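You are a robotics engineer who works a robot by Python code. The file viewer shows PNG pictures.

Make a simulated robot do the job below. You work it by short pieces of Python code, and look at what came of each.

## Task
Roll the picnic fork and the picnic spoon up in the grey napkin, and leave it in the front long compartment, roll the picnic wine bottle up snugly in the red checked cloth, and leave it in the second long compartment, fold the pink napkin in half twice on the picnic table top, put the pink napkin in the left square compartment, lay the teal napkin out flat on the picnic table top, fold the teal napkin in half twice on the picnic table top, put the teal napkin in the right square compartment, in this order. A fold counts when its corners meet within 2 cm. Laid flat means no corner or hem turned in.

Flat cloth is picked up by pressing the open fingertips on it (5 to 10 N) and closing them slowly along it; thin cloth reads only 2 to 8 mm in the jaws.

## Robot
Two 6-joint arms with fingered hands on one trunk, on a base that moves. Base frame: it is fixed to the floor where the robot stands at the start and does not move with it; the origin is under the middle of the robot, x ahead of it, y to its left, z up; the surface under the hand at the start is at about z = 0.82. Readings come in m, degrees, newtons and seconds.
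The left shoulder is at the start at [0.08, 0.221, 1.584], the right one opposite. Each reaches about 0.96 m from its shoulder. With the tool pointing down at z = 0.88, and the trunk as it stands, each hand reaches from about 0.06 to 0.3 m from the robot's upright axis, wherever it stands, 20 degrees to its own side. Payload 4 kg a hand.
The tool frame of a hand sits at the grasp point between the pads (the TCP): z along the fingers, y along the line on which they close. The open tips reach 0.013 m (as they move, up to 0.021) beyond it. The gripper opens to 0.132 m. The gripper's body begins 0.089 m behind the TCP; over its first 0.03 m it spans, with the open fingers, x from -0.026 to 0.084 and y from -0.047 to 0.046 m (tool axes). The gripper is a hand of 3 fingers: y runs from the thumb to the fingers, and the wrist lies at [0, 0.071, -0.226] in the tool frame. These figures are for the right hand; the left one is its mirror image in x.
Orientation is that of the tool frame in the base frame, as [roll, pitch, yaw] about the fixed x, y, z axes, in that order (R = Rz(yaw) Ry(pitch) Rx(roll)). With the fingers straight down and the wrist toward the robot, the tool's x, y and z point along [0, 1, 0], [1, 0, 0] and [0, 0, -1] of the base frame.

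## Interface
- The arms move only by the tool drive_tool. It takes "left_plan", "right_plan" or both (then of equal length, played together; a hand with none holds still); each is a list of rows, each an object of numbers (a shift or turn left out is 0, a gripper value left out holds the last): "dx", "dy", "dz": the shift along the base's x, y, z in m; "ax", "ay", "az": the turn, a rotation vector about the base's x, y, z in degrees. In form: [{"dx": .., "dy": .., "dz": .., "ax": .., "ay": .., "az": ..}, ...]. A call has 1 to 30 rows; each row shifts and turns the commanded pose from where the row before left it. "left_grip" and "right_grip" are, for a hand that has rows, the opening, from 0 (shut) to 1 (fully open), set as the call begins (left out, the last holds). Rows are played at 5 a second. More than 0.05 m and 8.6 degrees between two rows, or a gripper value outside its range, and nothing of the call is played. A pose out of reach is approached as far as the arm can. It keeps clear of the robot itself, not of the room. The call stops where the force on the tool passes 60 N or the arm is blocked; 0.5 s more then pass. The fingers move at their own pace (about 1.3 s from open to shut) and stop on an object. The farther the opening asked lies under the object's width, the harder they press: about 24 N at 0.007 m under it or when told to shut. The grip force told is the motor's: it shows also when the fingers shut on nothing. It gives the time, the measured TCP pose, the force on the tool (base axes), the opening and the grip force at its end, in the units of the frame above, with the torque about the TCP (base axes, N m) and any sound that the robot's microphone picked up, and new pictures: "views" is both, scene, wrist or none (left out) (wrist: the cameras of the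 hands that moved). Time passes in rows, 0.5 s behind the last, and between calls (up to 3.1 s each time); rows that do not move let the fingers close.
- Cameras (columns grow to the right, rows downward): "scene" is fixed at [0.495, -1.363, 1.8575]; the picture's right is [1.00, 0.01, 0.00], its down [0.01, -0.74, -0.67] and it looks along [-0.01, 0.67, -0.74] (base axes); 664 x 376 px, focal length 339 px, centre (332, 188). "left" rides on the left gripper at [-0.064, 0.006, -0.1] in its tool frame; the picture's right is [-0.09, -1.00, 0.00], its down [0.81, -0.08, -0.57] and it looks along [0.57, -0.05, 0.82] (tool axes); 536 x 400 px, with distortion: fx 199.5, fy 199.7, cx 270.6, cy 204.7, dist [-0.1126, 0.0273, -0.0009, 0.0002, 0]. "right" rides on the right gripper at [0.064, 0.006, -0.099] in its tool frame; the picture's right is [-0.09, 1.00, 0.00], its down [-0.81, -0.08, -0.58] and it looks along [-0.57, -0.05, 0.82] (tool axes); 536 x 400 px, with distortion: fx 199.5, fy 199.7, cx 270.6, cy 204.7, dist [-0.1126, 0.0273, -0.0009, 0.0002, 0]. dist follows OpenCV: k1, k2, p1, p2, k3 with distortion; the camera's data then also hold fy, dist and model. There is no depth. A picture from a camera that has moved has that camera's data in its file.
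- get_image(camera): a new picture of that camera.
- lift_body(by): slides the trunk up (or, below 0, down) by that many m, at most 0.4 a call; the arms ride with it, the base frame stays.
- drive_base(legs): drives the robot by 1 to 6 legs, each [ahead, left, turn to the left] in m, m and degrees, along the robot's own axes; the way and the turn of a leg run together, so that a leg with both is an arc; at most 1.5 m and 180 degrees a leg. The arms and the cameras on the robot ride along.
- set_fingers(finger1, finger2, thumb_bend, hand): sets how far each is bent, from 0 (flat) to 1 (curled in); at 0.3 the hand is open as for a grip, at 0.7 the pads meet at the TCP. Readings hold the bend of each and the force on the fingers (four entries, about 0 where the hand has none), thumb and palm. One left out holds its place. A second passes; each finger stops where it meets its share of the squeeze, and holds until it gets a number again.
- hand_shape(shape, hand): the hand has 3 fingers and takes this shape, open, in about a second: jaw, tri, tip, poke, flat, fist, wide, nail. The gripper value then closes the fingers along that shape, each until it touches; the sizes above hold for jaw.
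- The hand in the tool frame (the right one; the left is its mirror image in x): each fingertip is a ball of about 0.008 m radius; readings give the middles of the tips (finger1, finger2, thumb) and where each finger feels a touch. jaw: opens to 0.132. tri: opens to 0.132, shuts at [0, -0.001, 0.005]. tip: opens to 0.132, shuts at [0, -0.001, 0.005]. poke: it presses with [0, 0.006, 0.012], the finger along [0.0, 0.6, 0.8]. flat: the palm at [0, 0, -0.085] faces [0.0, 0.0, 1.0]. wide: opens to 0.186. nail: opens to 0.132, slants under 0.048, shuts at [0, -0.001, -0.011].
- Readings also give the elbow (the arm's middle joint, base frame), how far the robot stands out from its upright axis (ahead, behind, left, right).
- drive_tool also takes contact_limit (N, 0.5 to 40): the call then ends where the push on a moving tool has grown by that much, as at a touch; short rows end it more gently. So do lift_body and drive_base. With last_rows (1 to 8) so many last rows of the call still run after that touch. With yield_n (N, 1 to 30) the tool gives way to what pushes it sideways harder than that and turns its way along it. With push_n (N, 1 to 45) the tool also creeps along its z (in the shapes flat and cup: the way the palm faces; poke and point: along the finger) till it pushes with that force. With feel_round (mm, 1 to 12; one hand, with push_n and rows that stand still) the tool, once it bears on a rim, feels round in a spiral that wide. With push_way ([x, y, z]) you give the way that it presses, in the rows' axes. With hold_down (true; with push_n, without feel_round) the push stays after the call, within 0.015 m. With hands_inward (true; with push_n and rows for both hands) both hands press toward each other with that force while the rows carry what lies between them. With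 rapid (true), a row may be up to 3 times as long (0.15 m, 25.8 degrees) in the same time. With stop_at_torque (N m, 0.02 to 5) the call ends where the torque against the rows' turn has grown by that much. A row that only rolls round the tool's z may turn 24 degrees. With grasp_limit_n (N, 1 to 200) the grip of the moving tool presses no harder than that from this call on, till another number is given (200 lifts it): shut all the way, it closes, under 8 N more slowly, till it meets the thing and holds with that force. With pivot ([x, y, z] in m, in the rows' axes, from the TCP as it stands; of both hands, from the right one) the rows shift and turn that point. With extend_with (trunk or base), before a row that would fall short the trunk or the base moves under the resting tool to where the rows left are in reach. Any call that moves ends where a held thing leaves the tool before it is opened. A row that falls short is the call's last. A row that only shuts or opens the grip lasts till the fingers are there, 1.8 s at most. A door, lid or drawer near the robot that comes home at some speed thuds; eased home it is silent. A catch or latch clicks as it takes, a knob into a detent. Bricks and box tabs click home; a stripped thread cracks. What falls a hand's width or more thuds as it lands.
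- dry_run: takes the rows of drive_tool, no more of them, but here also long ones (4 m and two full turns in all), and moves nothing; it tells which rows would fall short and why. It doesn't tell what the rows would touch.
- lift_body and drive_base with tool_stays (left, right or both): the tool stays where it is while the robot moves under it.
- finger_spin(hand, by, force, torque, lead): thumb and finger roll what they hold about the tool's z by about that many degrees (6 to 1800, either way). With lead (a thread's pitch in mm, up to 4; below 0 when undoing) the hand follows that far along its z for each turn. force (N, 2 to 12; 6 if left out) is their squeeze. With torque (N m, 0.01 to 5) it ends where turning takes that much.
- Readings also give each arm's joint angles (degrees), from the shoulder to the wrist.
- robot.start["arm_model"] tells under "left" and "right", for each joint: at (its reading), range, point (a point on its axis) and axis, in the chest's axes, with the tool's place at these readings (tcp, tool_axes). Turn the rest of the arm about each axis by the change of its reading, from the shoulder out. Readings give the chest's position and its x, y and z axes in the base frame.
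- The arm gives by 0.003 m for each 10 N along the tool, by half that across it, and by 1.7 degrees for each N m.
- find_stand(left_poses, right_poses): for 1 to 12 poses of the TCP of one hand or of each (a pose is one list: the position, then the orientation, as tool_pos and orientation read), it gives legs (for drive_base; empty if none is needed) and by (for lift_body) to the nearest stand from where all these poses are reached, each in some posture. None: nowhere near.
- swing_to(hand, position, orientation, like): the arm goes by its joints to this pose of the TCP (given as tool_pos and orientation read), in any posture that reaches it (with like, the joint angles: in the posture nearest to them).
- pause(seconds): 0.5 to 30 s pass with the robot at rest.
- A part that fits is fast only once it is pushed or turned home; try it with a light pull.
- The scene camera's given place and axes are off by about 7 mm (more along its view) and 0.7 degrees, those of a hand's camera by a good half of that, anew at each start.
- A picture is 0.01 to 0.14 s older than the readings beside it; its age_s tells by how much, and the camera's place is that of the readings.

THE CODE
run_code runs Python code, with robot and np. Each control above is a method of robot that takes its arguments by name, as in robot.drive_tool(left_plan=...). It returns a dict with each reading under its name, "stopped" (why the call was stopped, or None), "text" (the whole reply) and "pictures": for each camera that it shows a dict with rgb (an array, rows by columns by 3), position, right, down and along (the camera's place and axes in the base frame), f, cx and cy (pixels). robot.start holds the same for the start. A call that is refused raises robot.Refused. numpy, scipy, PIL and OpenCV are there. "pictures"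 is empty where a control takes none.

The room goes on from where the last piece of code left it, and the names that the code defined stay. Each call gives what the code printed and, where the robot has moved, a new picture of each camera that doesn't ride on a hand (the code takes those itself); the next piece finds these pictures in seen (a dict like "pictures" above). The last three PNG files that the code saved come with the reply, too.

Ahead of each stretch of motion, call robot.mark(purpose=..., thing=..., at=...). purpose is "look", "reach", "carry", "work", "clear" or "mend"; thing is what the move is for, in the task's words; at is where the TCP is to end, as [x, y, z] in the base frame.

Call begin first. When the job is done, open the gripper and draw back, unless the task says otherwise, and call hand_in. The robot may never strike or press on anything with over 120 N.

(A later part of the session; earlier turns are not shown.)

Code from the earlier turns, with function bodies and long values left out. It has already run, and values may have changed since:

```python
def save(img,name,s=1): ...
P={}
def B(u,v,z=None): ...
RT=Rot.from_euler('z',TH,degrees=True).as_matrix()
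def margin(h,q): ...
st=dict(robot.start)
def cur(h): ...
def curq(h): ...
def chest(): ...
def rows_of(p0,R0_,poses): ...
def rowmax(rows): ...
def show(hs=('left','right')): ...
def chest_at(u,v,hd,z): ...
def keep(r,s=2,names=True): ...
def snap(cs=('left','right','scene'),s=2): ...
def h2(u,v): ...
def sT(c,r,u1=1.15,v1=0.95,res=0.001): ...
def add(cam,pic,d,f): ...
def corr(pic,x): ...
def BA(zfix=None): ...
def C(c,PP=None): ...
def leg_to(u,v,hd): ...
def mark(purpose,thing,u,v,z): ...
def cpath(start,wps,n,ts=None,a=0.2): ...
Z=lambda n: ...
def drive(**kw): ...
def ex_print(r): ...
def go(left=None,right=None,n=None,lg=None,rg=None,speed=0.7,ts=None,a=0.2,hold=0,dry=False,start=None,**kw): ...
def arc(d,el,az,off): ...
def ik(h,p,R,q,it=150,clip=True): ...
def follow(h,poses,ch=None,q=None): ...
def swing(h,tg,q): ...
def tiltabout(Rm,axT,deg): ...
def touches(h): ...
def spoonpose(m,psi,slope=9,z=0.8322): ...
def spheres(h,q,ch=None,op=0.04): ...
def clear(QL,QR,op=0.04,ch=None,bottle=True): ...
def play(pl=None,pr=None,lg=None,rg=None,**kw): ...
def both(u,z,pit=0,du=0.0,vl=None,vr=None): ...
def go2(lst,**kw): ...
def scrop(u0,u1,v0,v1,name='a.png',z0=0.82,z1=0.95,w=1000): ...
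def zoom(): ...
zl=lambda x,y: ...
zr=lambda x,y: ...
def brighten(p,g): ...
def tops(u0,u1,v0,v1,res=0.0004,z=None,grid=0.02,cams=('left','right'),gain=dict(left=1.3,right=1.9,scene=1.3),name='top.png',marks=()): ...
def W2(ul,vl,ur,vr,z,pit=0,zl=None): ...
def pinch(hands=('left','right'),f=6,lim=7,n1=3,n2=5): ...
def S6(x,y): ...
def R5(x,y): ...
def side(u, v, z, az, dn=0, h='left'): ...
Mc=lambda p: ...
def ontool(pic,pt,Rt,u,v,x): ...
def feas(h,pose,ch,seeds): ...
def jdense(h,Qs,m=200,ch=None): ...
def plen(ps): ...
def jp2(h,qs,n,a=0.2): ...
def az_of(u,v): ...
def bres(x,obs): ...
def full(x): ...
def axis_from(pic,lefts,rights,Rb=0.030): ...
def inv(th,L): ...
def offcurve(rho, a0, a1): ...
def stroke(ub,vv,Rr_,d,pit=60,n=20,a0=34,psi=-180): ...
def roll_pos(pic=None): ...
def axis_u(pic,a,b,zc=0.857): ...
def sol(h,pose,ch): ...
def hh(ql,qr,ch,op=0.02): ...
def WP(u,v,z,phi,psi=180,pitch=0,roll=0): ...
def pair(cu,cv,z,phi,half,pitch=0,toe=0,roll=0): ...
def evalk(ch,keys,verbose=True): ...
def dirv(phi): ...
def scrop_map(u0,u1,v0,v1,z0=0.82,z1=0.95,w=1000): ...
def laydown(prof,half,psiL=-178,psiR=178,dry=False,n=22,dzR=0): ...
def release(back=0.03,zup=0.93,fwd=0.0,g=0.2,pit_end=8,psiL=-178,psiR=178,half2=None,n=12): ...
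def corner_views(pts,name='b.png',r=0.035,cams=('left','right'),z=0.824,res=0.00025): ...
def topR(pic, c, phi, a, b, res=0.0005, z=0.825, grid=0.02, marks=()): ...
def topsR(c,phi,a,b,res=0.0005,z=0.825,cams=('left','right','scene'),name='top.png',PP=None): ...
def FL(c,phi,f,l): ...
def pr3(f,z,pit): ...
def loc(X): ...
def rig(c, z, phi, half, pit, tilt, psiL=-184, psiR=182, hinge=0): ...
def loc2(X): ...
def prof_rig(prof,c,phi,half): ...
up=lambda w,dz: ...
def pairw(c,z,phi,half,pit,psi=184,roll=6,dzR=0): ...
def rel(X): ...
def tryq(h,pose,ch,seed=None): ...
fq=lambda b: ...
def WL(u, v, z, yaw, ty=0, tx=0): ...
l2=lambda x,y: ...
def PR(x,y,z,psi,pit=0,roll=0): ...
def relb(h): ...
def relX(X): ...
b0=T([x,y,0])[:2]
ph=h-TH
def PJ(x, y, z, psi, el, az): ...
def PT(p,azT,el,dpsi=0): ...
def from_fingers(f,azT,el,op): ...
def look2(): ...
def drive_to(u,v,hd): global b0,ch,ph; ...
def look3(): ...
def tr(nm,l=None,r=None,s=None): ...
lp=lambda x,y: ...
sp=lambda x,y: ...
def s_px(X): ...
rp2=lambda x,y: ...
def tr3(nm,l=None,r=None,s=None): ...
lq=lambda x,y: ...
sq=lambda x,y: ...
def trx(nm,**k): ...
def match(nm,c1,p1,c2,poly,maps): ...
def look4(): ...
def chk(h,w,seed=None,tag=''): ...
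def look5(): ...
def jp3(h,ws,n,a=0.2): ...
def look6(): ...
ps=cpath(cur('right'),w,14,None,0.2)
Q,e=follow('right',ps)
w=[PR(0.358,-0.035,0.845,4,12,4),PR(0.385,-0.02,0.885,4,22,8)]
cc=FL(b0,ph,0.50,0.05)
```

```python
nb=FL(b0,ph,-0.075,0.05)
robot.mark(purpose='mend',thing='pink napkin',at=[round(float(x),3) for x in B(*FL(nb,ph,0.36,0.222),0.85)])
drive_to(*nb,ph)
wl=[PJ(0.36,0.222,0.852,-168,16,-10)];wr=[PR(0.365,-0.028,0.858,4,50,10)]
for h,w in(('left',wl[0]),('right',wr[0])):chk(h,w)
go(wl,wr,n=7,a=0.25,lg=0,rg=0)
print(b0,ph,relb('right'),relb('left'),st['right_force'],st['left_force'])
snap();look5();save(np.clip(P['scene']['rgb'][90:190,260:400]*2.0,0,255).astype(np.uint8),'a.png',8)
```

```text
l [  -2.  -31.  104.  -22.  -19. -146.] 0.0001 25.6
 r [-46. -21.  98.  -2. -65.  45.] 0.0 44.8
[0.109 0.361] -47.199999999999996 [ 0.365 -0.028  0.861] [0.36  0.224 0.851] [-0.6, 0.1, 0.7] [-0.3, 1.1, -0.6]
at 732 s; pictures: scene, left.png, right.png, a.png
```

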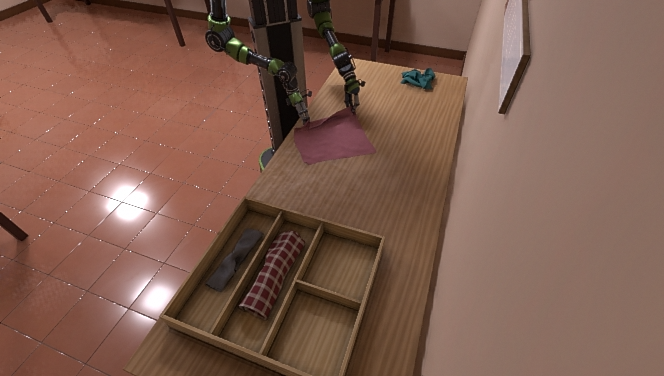

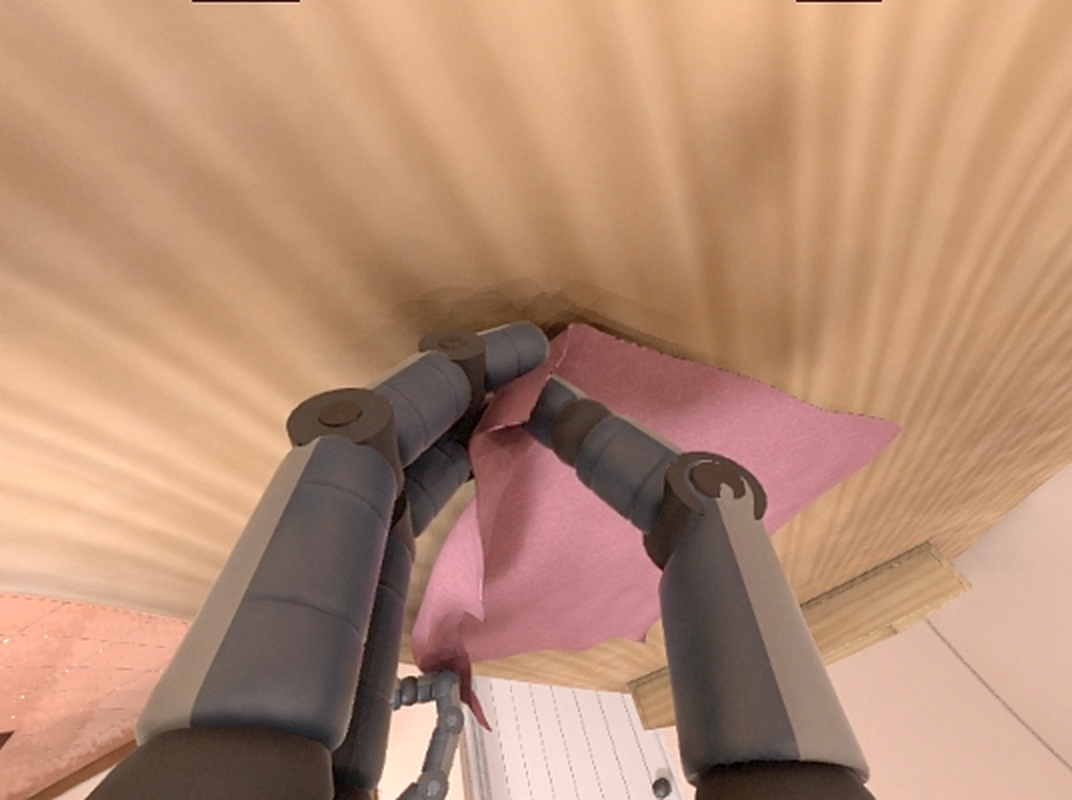

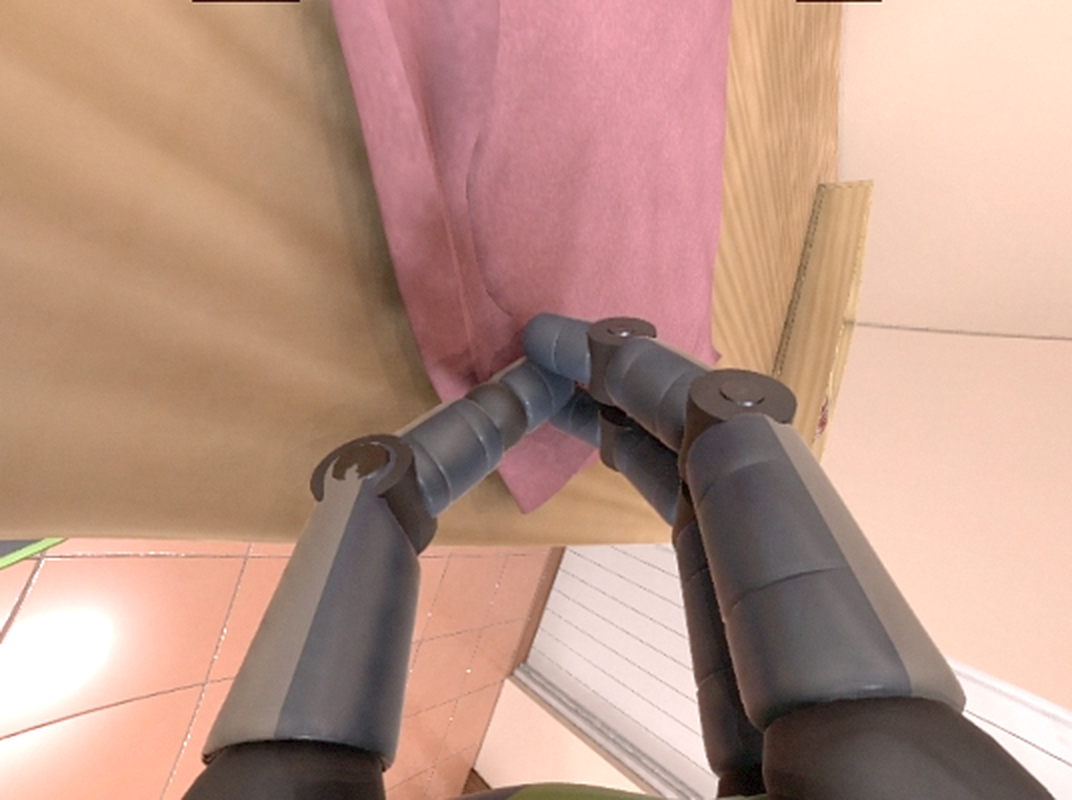

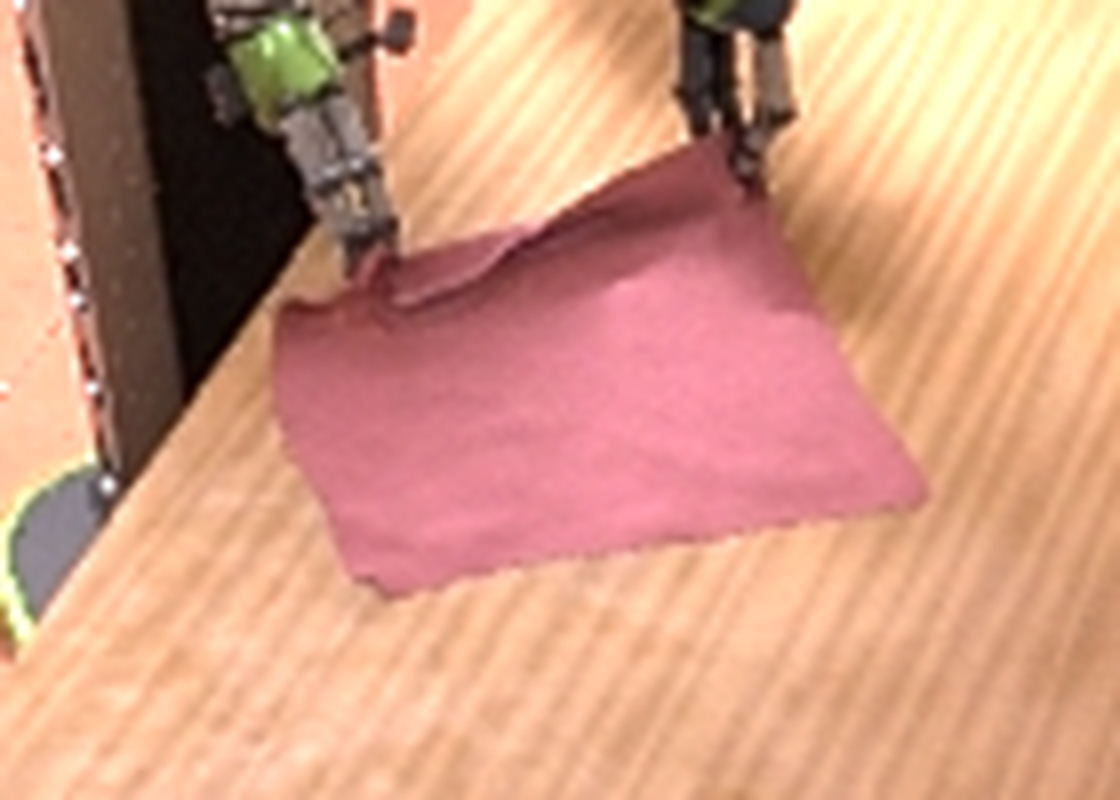

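```python
pl,Rl=cur('left');pr_,Rr=cur('right');D=RT@np.r_[dirv(ph),0]
wl=[(pl-0.012*D+[0,0,-0.002],Rl),(pl-0.04*D+[0,0,0.004],Rl),PJ(0.34,0.215,0.93,-168,12,-10)]
wr=[(pr_-0.015*D+[0,0,0.002],Rr),(pr_-0.045*D+[0,0,0.008],Rr),PR(0.345,-0.04,0.94,20,48,10)]
robot.mark(purpose='clear',thing='pink napkin',at=[round(float(x),3) for x in wl[-1][0]])
go(wl,wr,n=10,ts=[0,1.3,2.6,5.5],a=0.2,lg=0.2,rg=0.2)
wL=PR(0.50,0.19,0.99,-168,8,0);wR=PR(0.50,-0.05,0.99,178,8,0)
pl=cpath(cur('left'),[wL],14,None,0.25)
pr=jp3('right',[PR(0.42,-0.06,0.98,75,34,5),PR(0.47,-0.055,0.99,125,20,0),wR],14,0.25)
print(rowmax(rows_of(*cur('right'),pr)),np.array([relX(p) for p,R in pr]))
snap();save(np.clip(P['scene']['rgb'][90:190,260:400]*2.0,0,255).astype(np.uint8),'a.png',8)
```

```text
(np.float64(0.02278335156440674), np.float64(15.08635529627448)) [[ 0.352 -0.04   0.942]
 [ 0.366 -0.044  0.948]
 [ 0.385 -0.05   0.958]
 [ 0.404 -0.055  0.969]
 [ 0.418 -0.059  0.977]
 [ 0.43  -0.059  0.98 ]
 [ 0.446 -0.056  0.983]
 [ 0.461 -0.053  0.986]
 [ 0.471 -0.055  0.989]
 [ 0.477 -0.059  0.99 ]
 [ 0.482 -0.061  0.989]
 [ 0.489 -0.058  0.988]
 [ 0.496 -0.053  0.989]
 [ 0.5   -0.05   0.99 ]]
at 735 s; pictures: scene, left.png, right.png, a.png
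```

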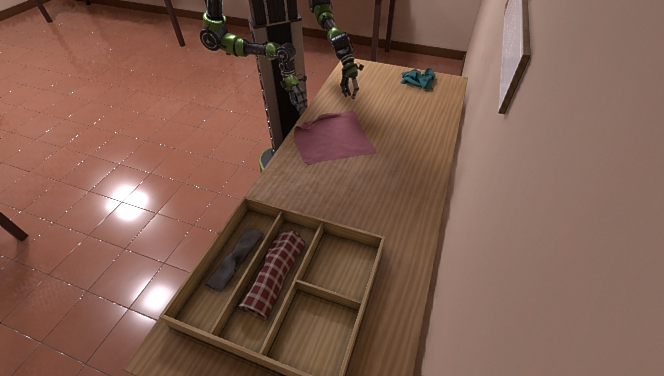

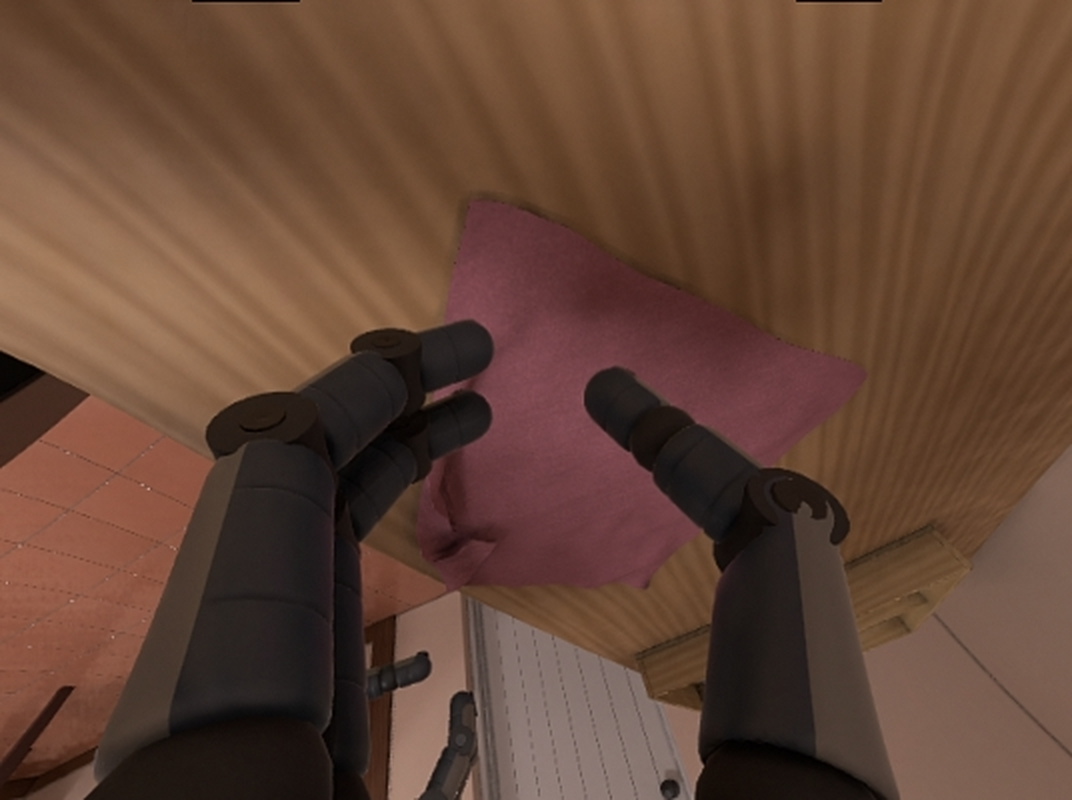

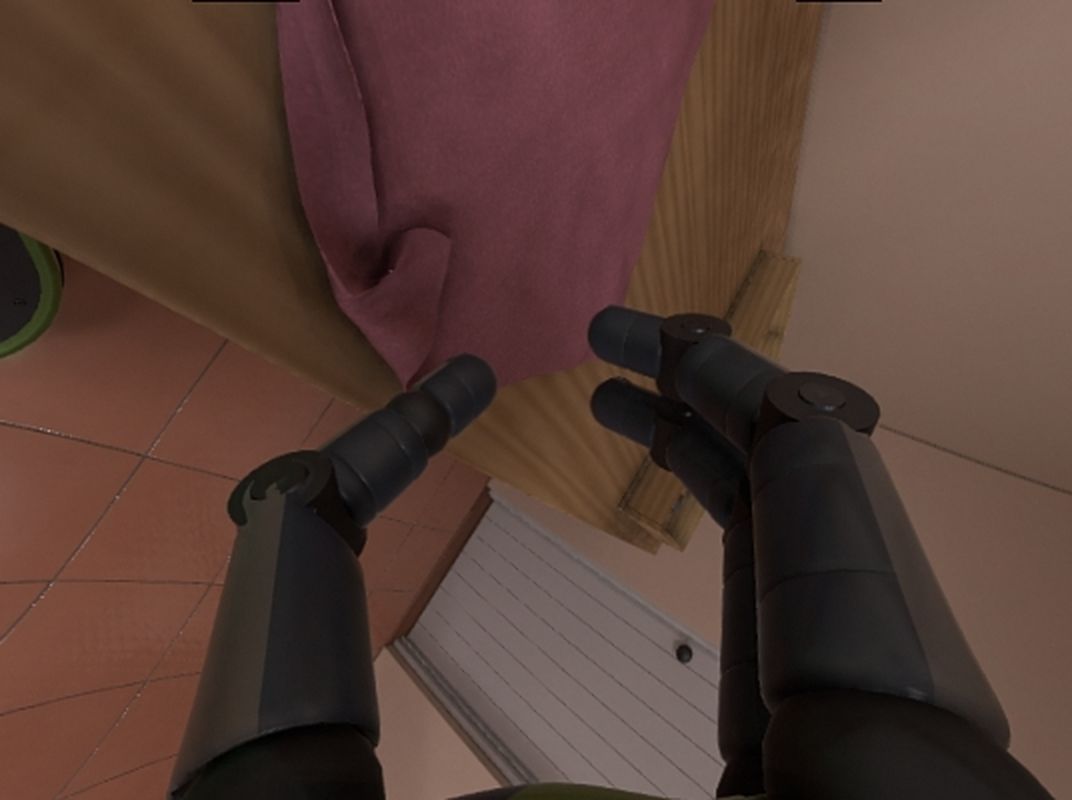

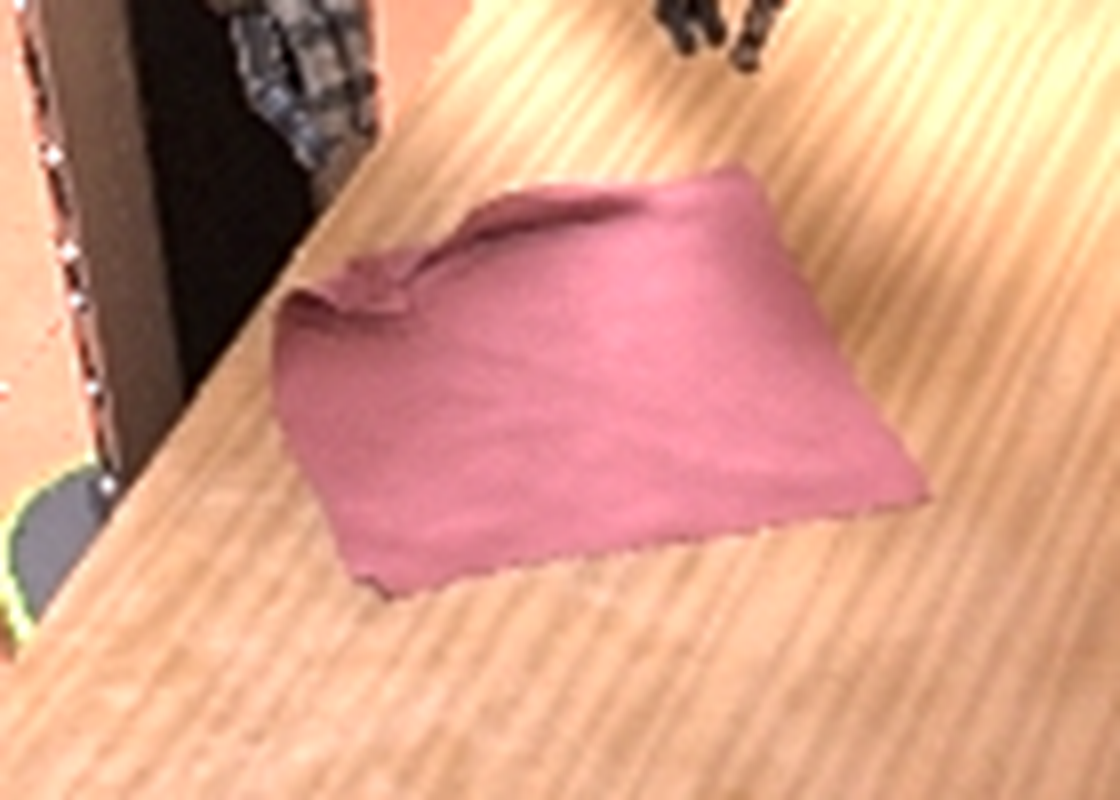

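```python
snap()
save(np.clip((P['right']['rgb'][60:210,130:270]/255.)**0.8*520,0,255).astype(np.uint8),'right.png',8)
save(np.clip((P['left']['rgb'][205:305,190:280][::-1,::-1]/255.)**0.8*440,0,255).astype(np.uint8),'left.png',11)
cc=FL(b0,ph,0.50,0.07)
topsR(cc,ph,0.22,0.22,res=0.0007,cams=('left','right','scene'),name='top.png')
```

```text
at 735 s; pictures: right.png, left.png, top.png
```

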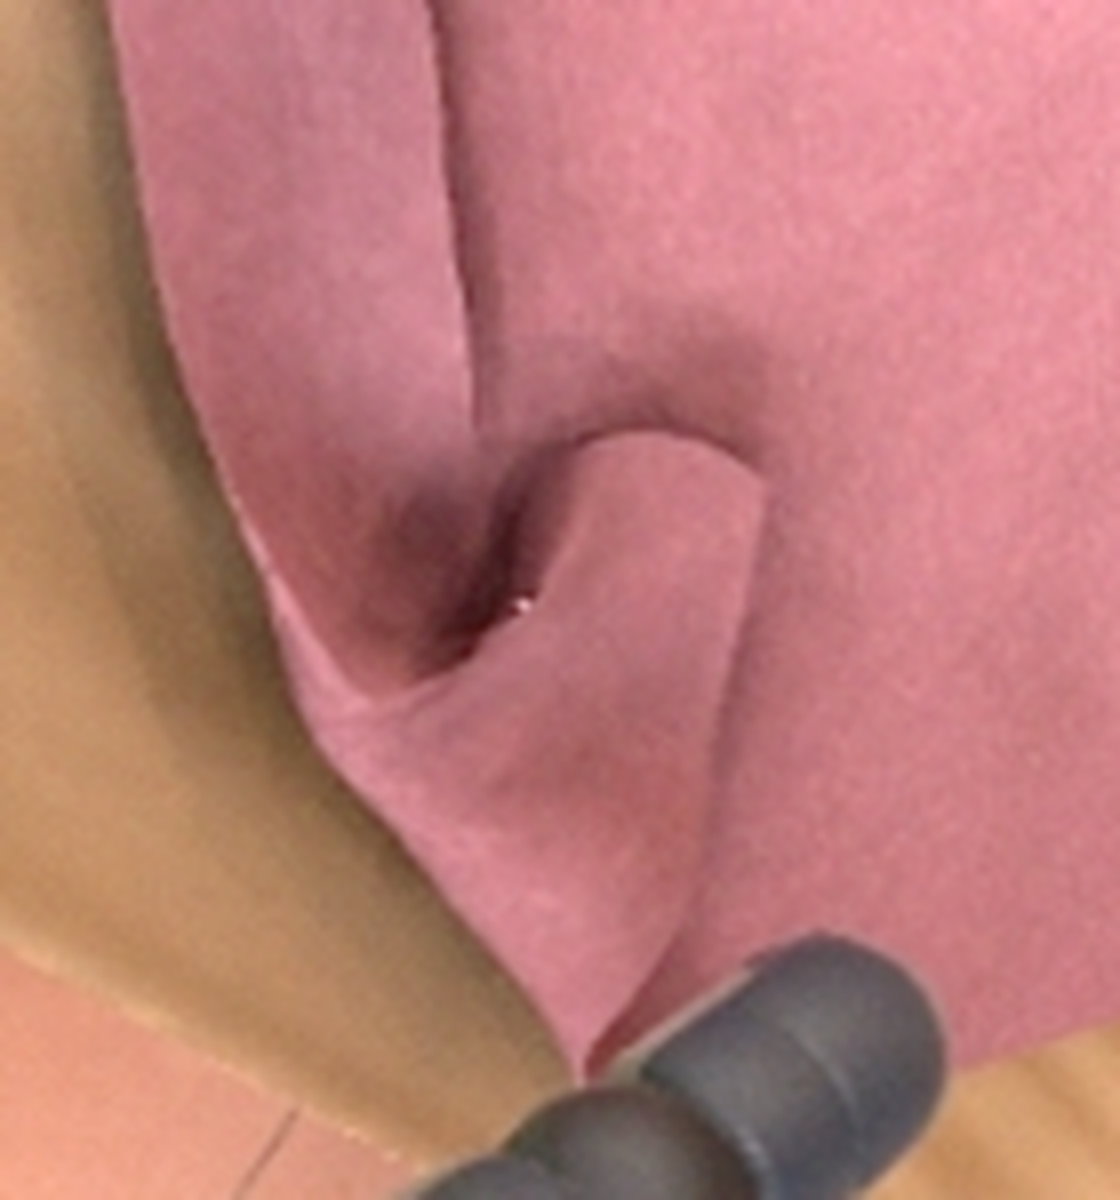

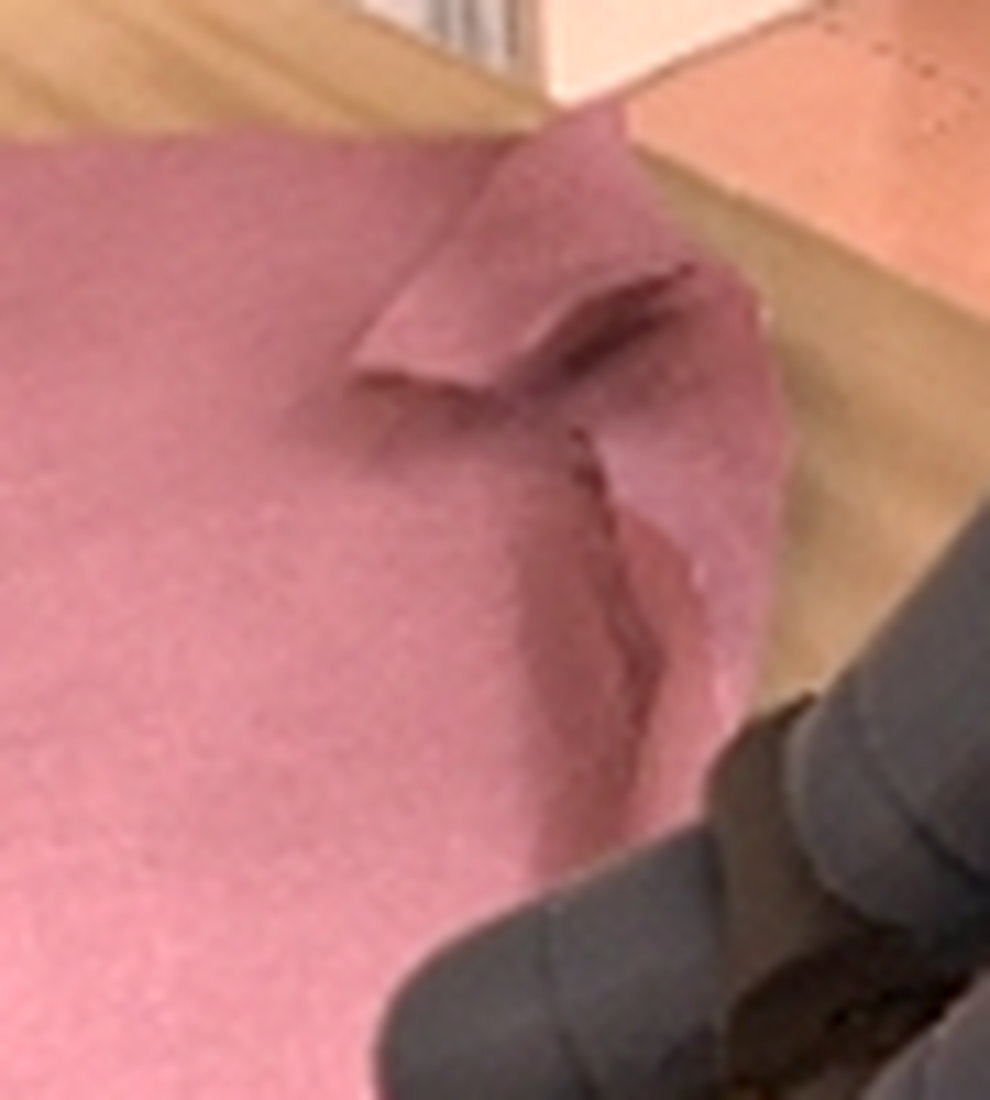

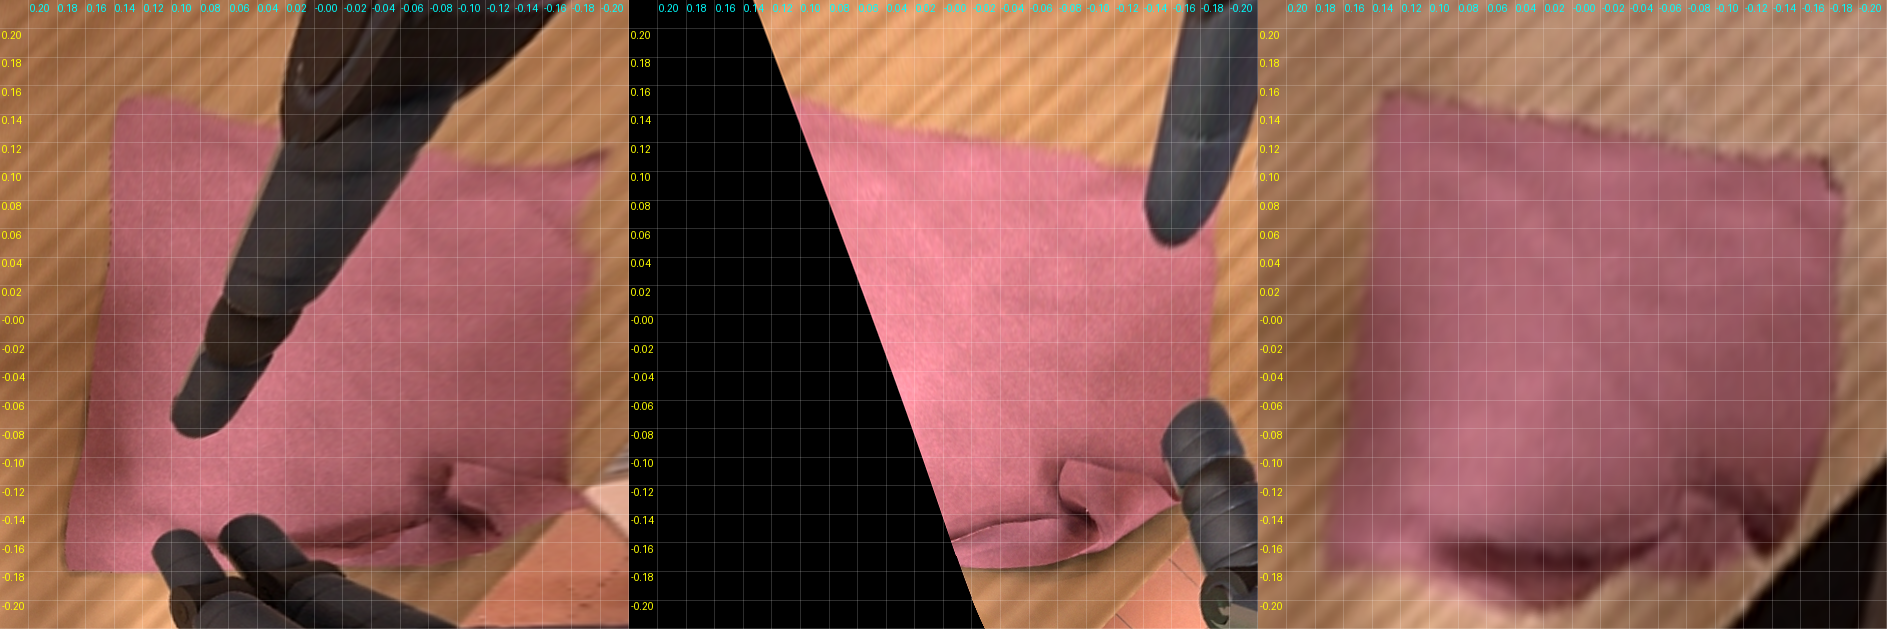

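```python
wL=PR(0.482,0.172,0.965,-174,6,-3);wR=PR(0.44,-0.05,0.965,172,6,3)
for h,w in(('left',wL),('right',wR)):chk(h,w,[-10,-10,110,0,-50,-160])
pl=cpath(cur('left'),[wL],15,None,0.25)
pr=jp3('right',[PR(0.40,-0.055,0.965,75,34,5),PR(0.43,-0.055,0.97,125,20,0),wR],15,0.25)
robot.mark(purpose='reach',thing='pink napkin',at=[round(float(x),3) for x in wL[0]])
play(pl,pr,lg=0.2,rg=0.2,rapid=True)
snap();print(relb('left'),relb('right'),curq('left'),curq('right'))
topsR(cc,ph,0.22,0.22,res=0.0005,cams=('left','right'),name='top.png')
```

```text
l [  -9.  -11.  111.   -9.  -56. -162.] 0.0001 10.1
 r [ -32.  -10.  111.  -28.  -65. -134.] 0.0 36.0
[0.481 0.172 0.967] [ 0.44  -0.049  0.965] [  -8.8  -10.9  112.1  -10.   -56.4 -161.5] [ -32.7  -10.3  111.2  -28.8  -64.5 -133.5]
at 739 s; pictures: scene, left.png, right.png, top.png
```

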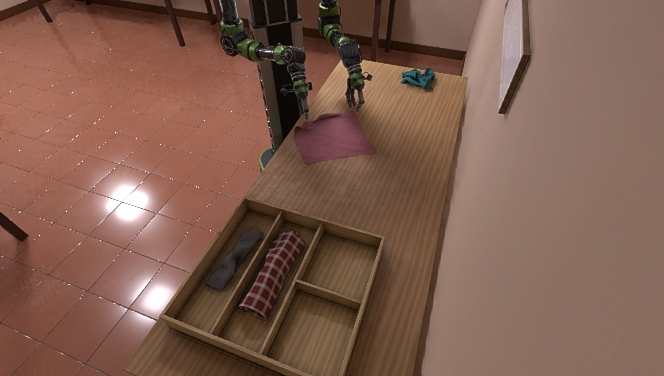

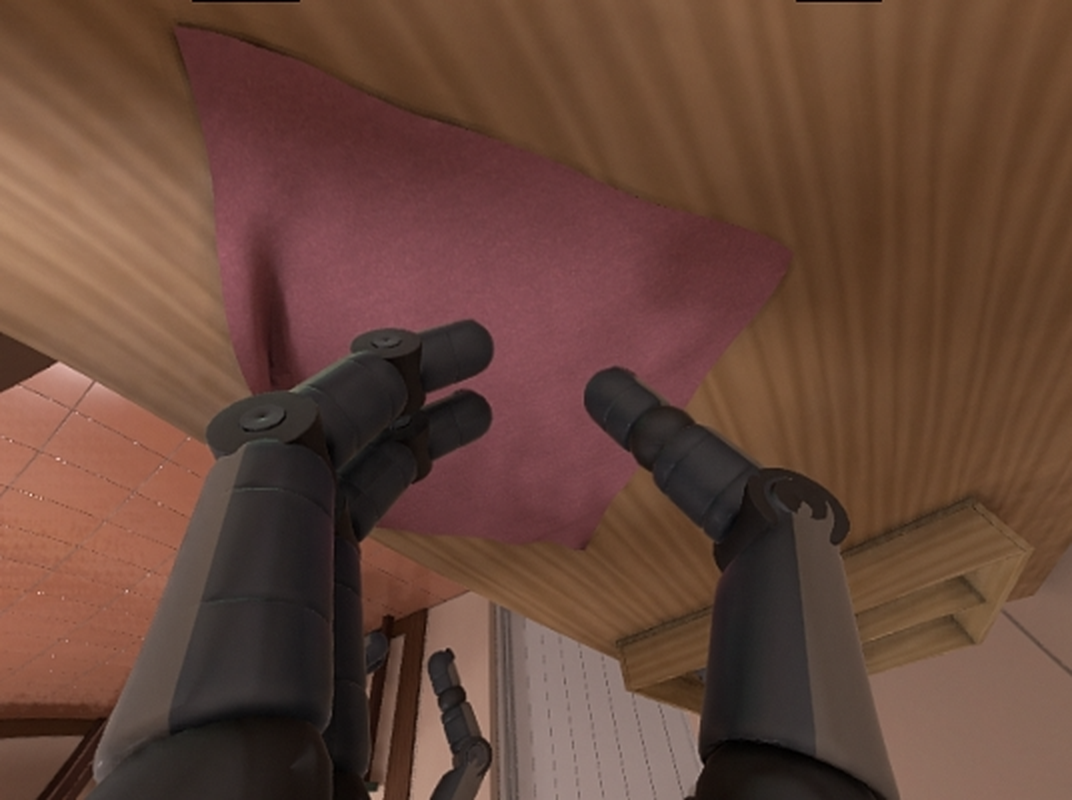

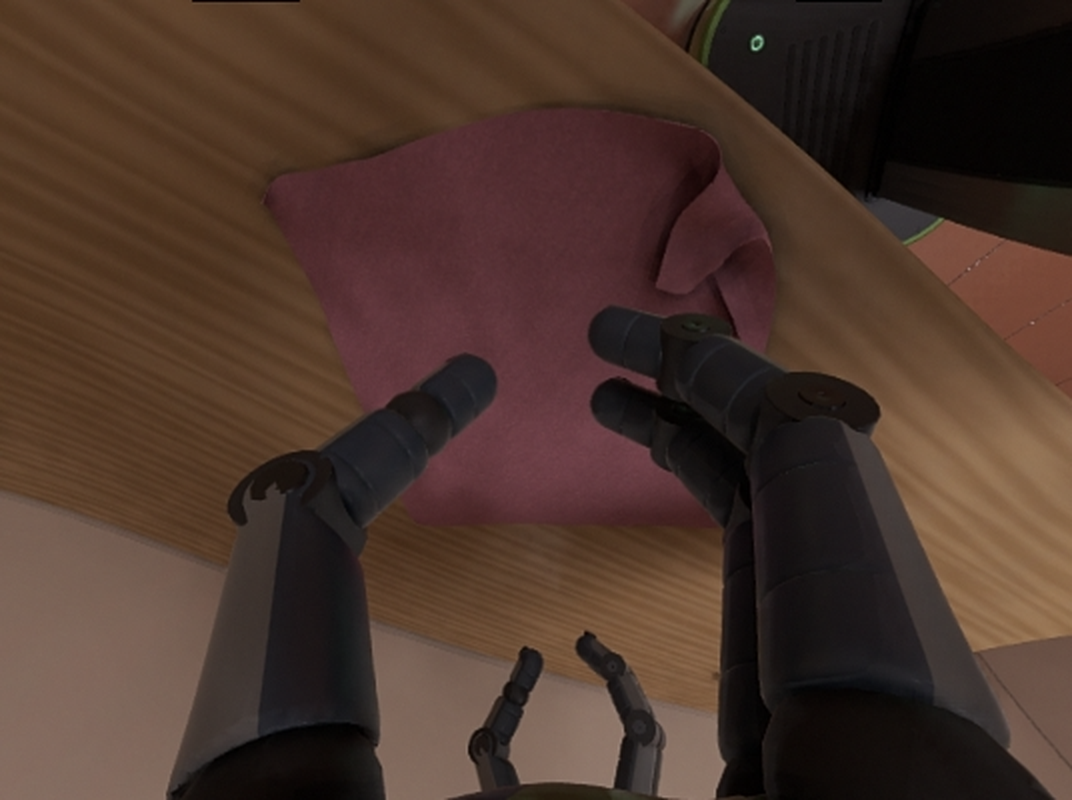

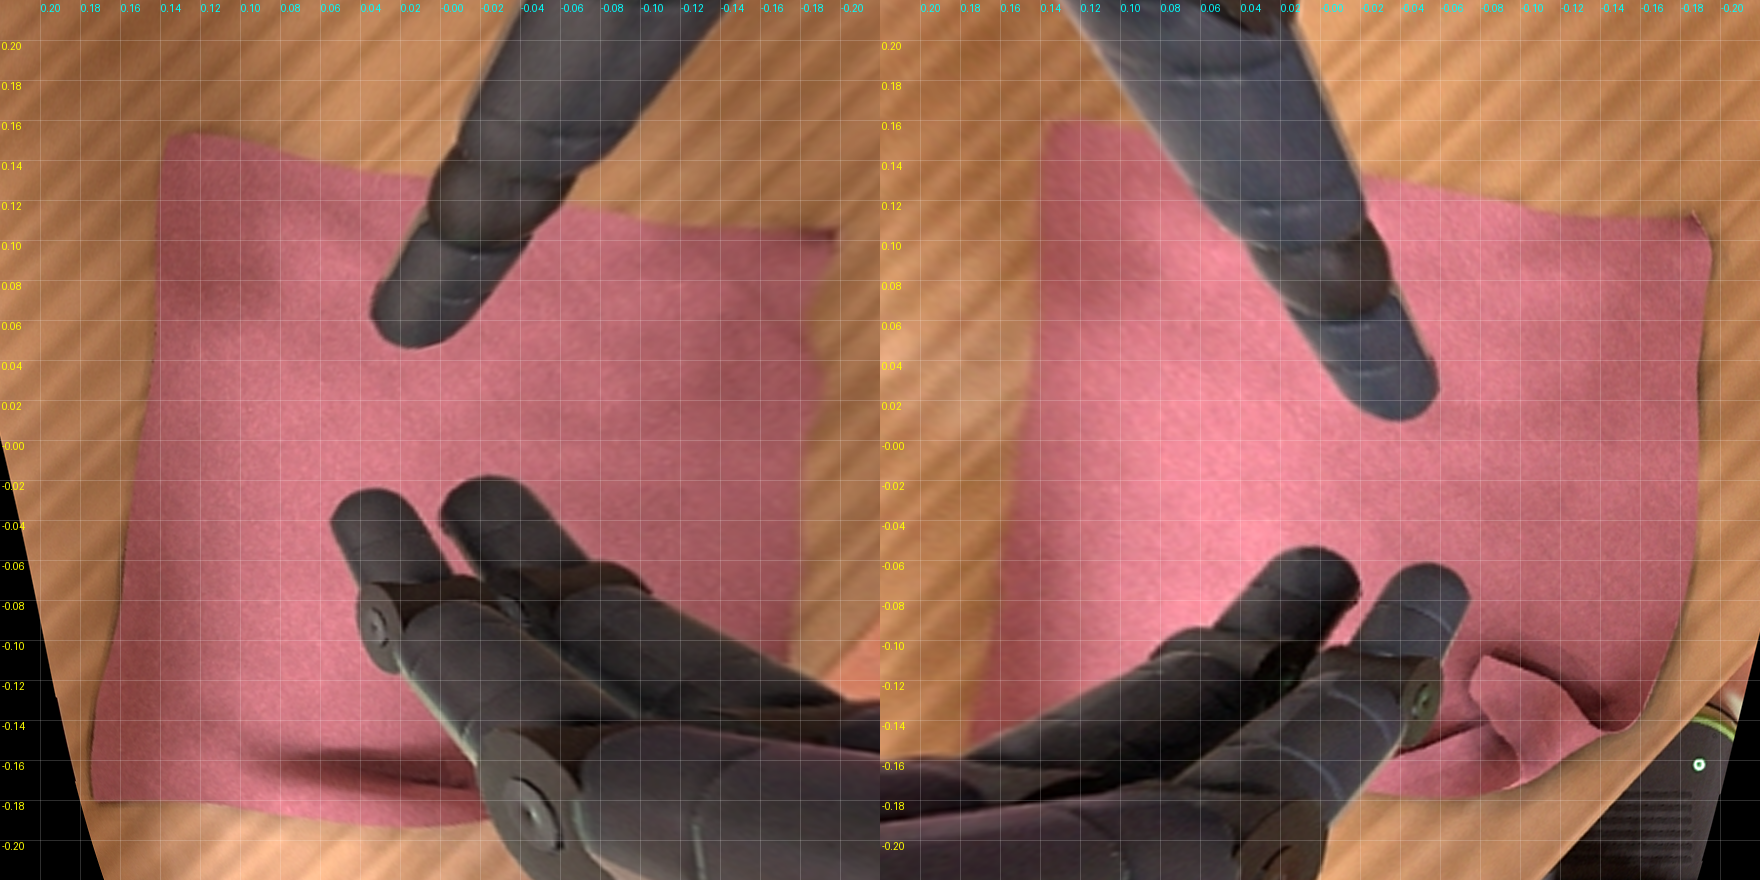

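```python
wL=PR(0.477,0.172,0.838,-180,0,0);wR=PR(0.442,-0.05,0.838,172,0,0)
robot.mark(purpose='reach',thing='pink napkin',at=[round(float(x),3) for x in wL[0]])
go([up(wL,0.03),wL],[up(wR,0.03),wR],n=8,a=0.3)
print(relb('left'),relb('right'),st['left_force'],st['right_force'])
robot.mark(purpose='work',thing='pink napkin',at=[round(float(x),3) for x in wL[0]])
pinch(n2=6)
print(relb('left'),relb('right'),st['left_opening'],st['right_opening'],st['left_fingertips'],st['right_fingertips'])
snap();look5();save(np.clip(P['scene']['rgb'][90:190,260:400]*2.0,0,255).astype(np.uint8),'a.png',8)
```

```text
[0.476 0.172 0.837] [ 0.44  -0.052  0.838] [-0.7, 0.4, 1.0] [0.4, 0.0, 0.1]
pressed [(array([0.559, 0.127, 0.835]), 9.0), (array([0.372, 0.003, 0.834]), 8.7)]
[0.477 0.171 0.836] [ 0.443 -0.049  0.836] 0.0001 0.0001 [[-0.0115, 0.0044, 0.0068], [0.0122, 0.0053, 0.005], [0.0, -0.0117, 0.0049]] [[0.013, 0.0063, 0.006], [-0.0127, 0.0072, 0.0075], [0.0008, -0.0071, 0.0045]]
at 745 s; pictures: scene, left.png, right.png, a.png
```

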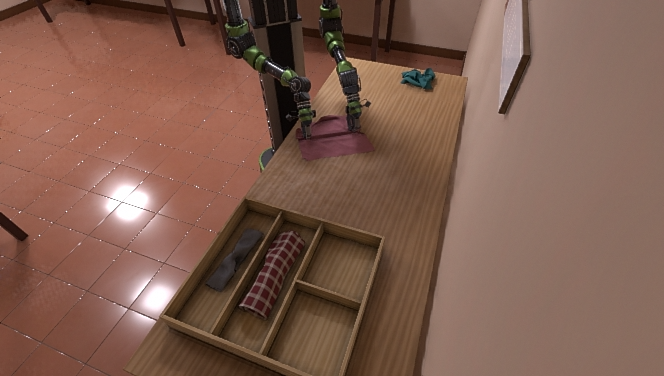

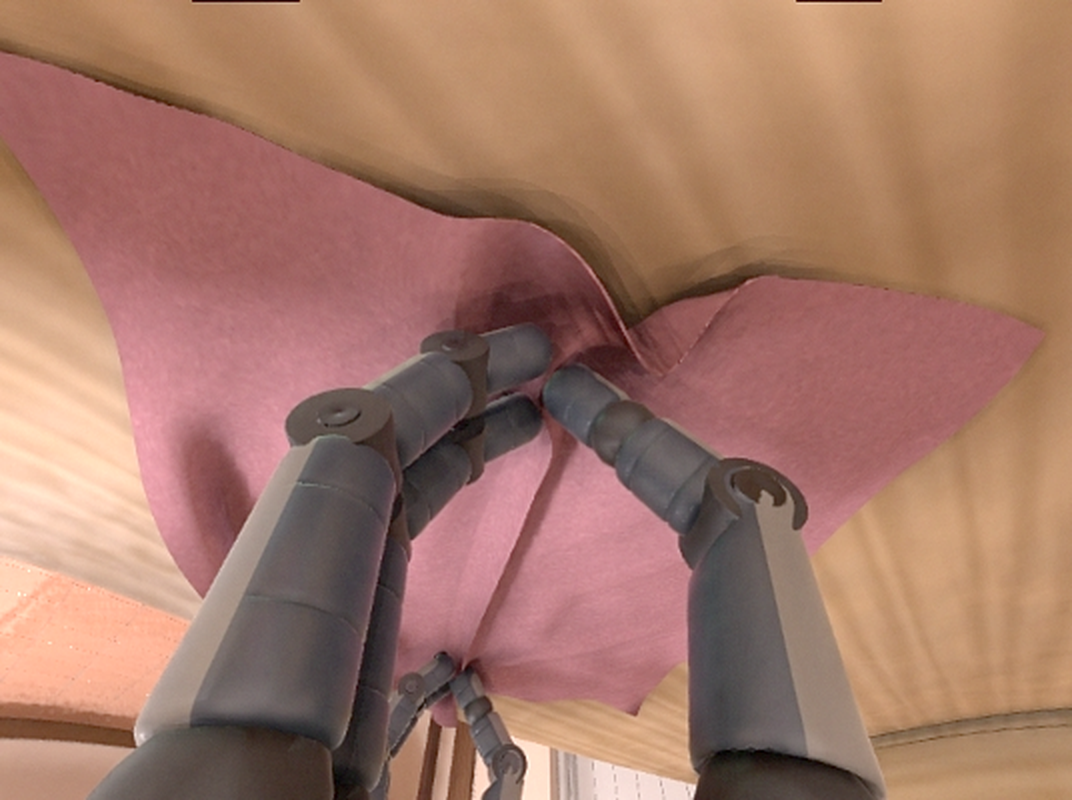

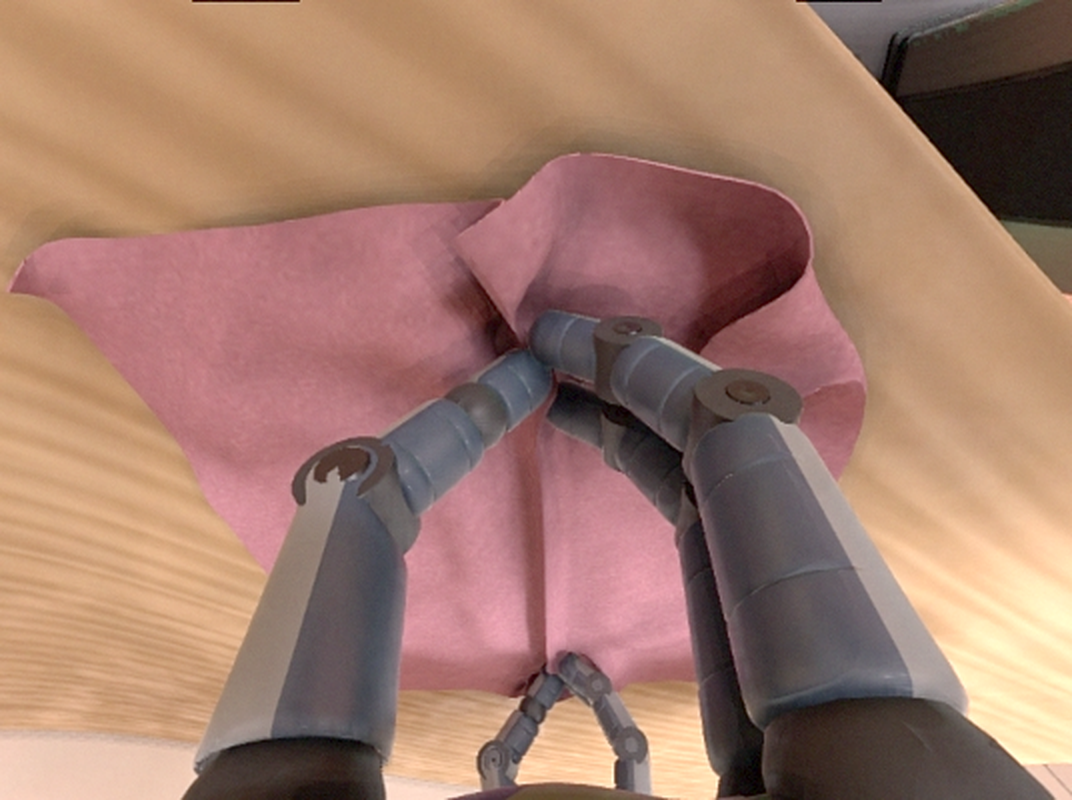

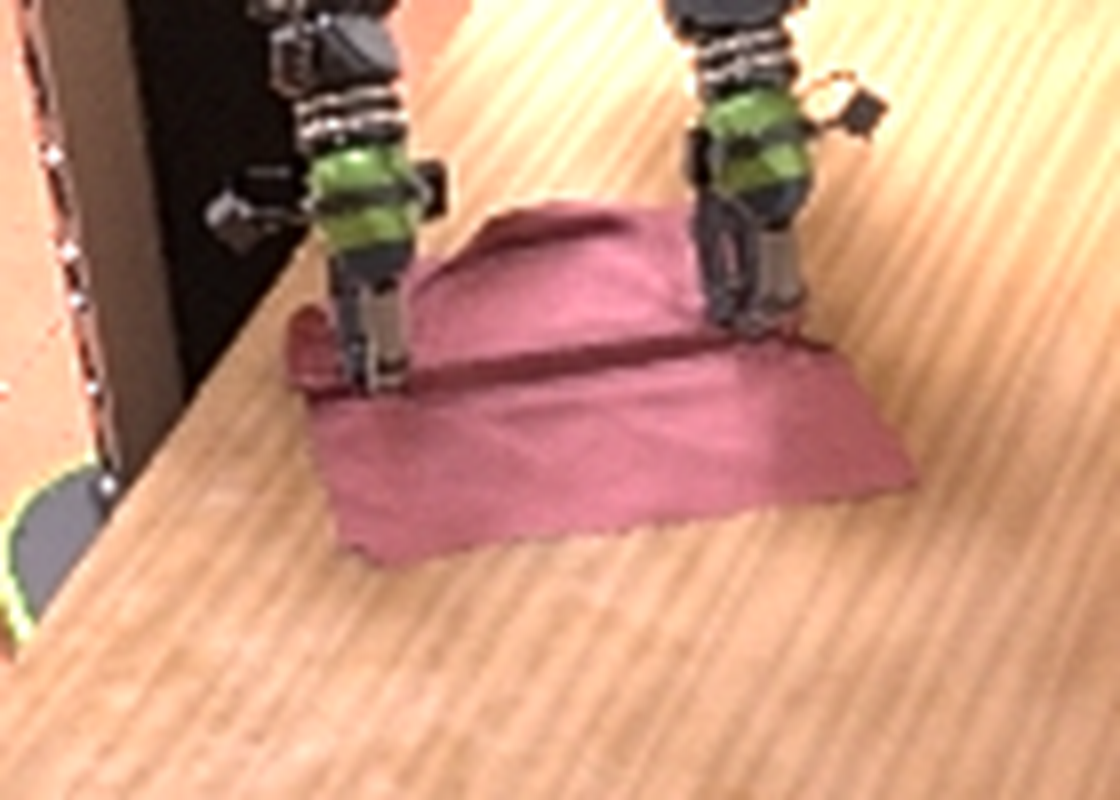

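```python
wl=[PR(0.477,0.171,0.90,-180,0,0),PR(0.49,0.162,1.0,-179,3,0),PR(0.56,0.13,1.035,-178,6,0),PR(0.62,0.111,1.035,-178,8,0)]
wr=[PR(0.443,-0.049,0.90,172,0,0),PR(0.46,-0.058,1.0,173,3,0),PR(0.548,-0.091,1.035,176,6,0),PR(0.62,-0.111,1.035,178,8,0)]
robot.mark(purpose='work',thing='pink napkin',at=[round(float(x),3) for x in wl[-1][0]])
go(wl,wr,n=18,a=0.25,lg=0,rg=0,grasp_limit_n=10)
print(relb('left'),relb('right'),st['left_force'],st['right_force'])
snap();look5();save(np.clip(P['scene']['rgb'][60:170,270:410]*2.2,0,255).astype(np.uint8),'a.png',8)
```

```text
[0.62  0.111 1.031] [ 0.618 -0.113  1.031] [-1.4, -1.0, 0.5] [1.4, 0.4, 0.3]
at 751 s; pictures: scene, left.png, right.png, a.png
```

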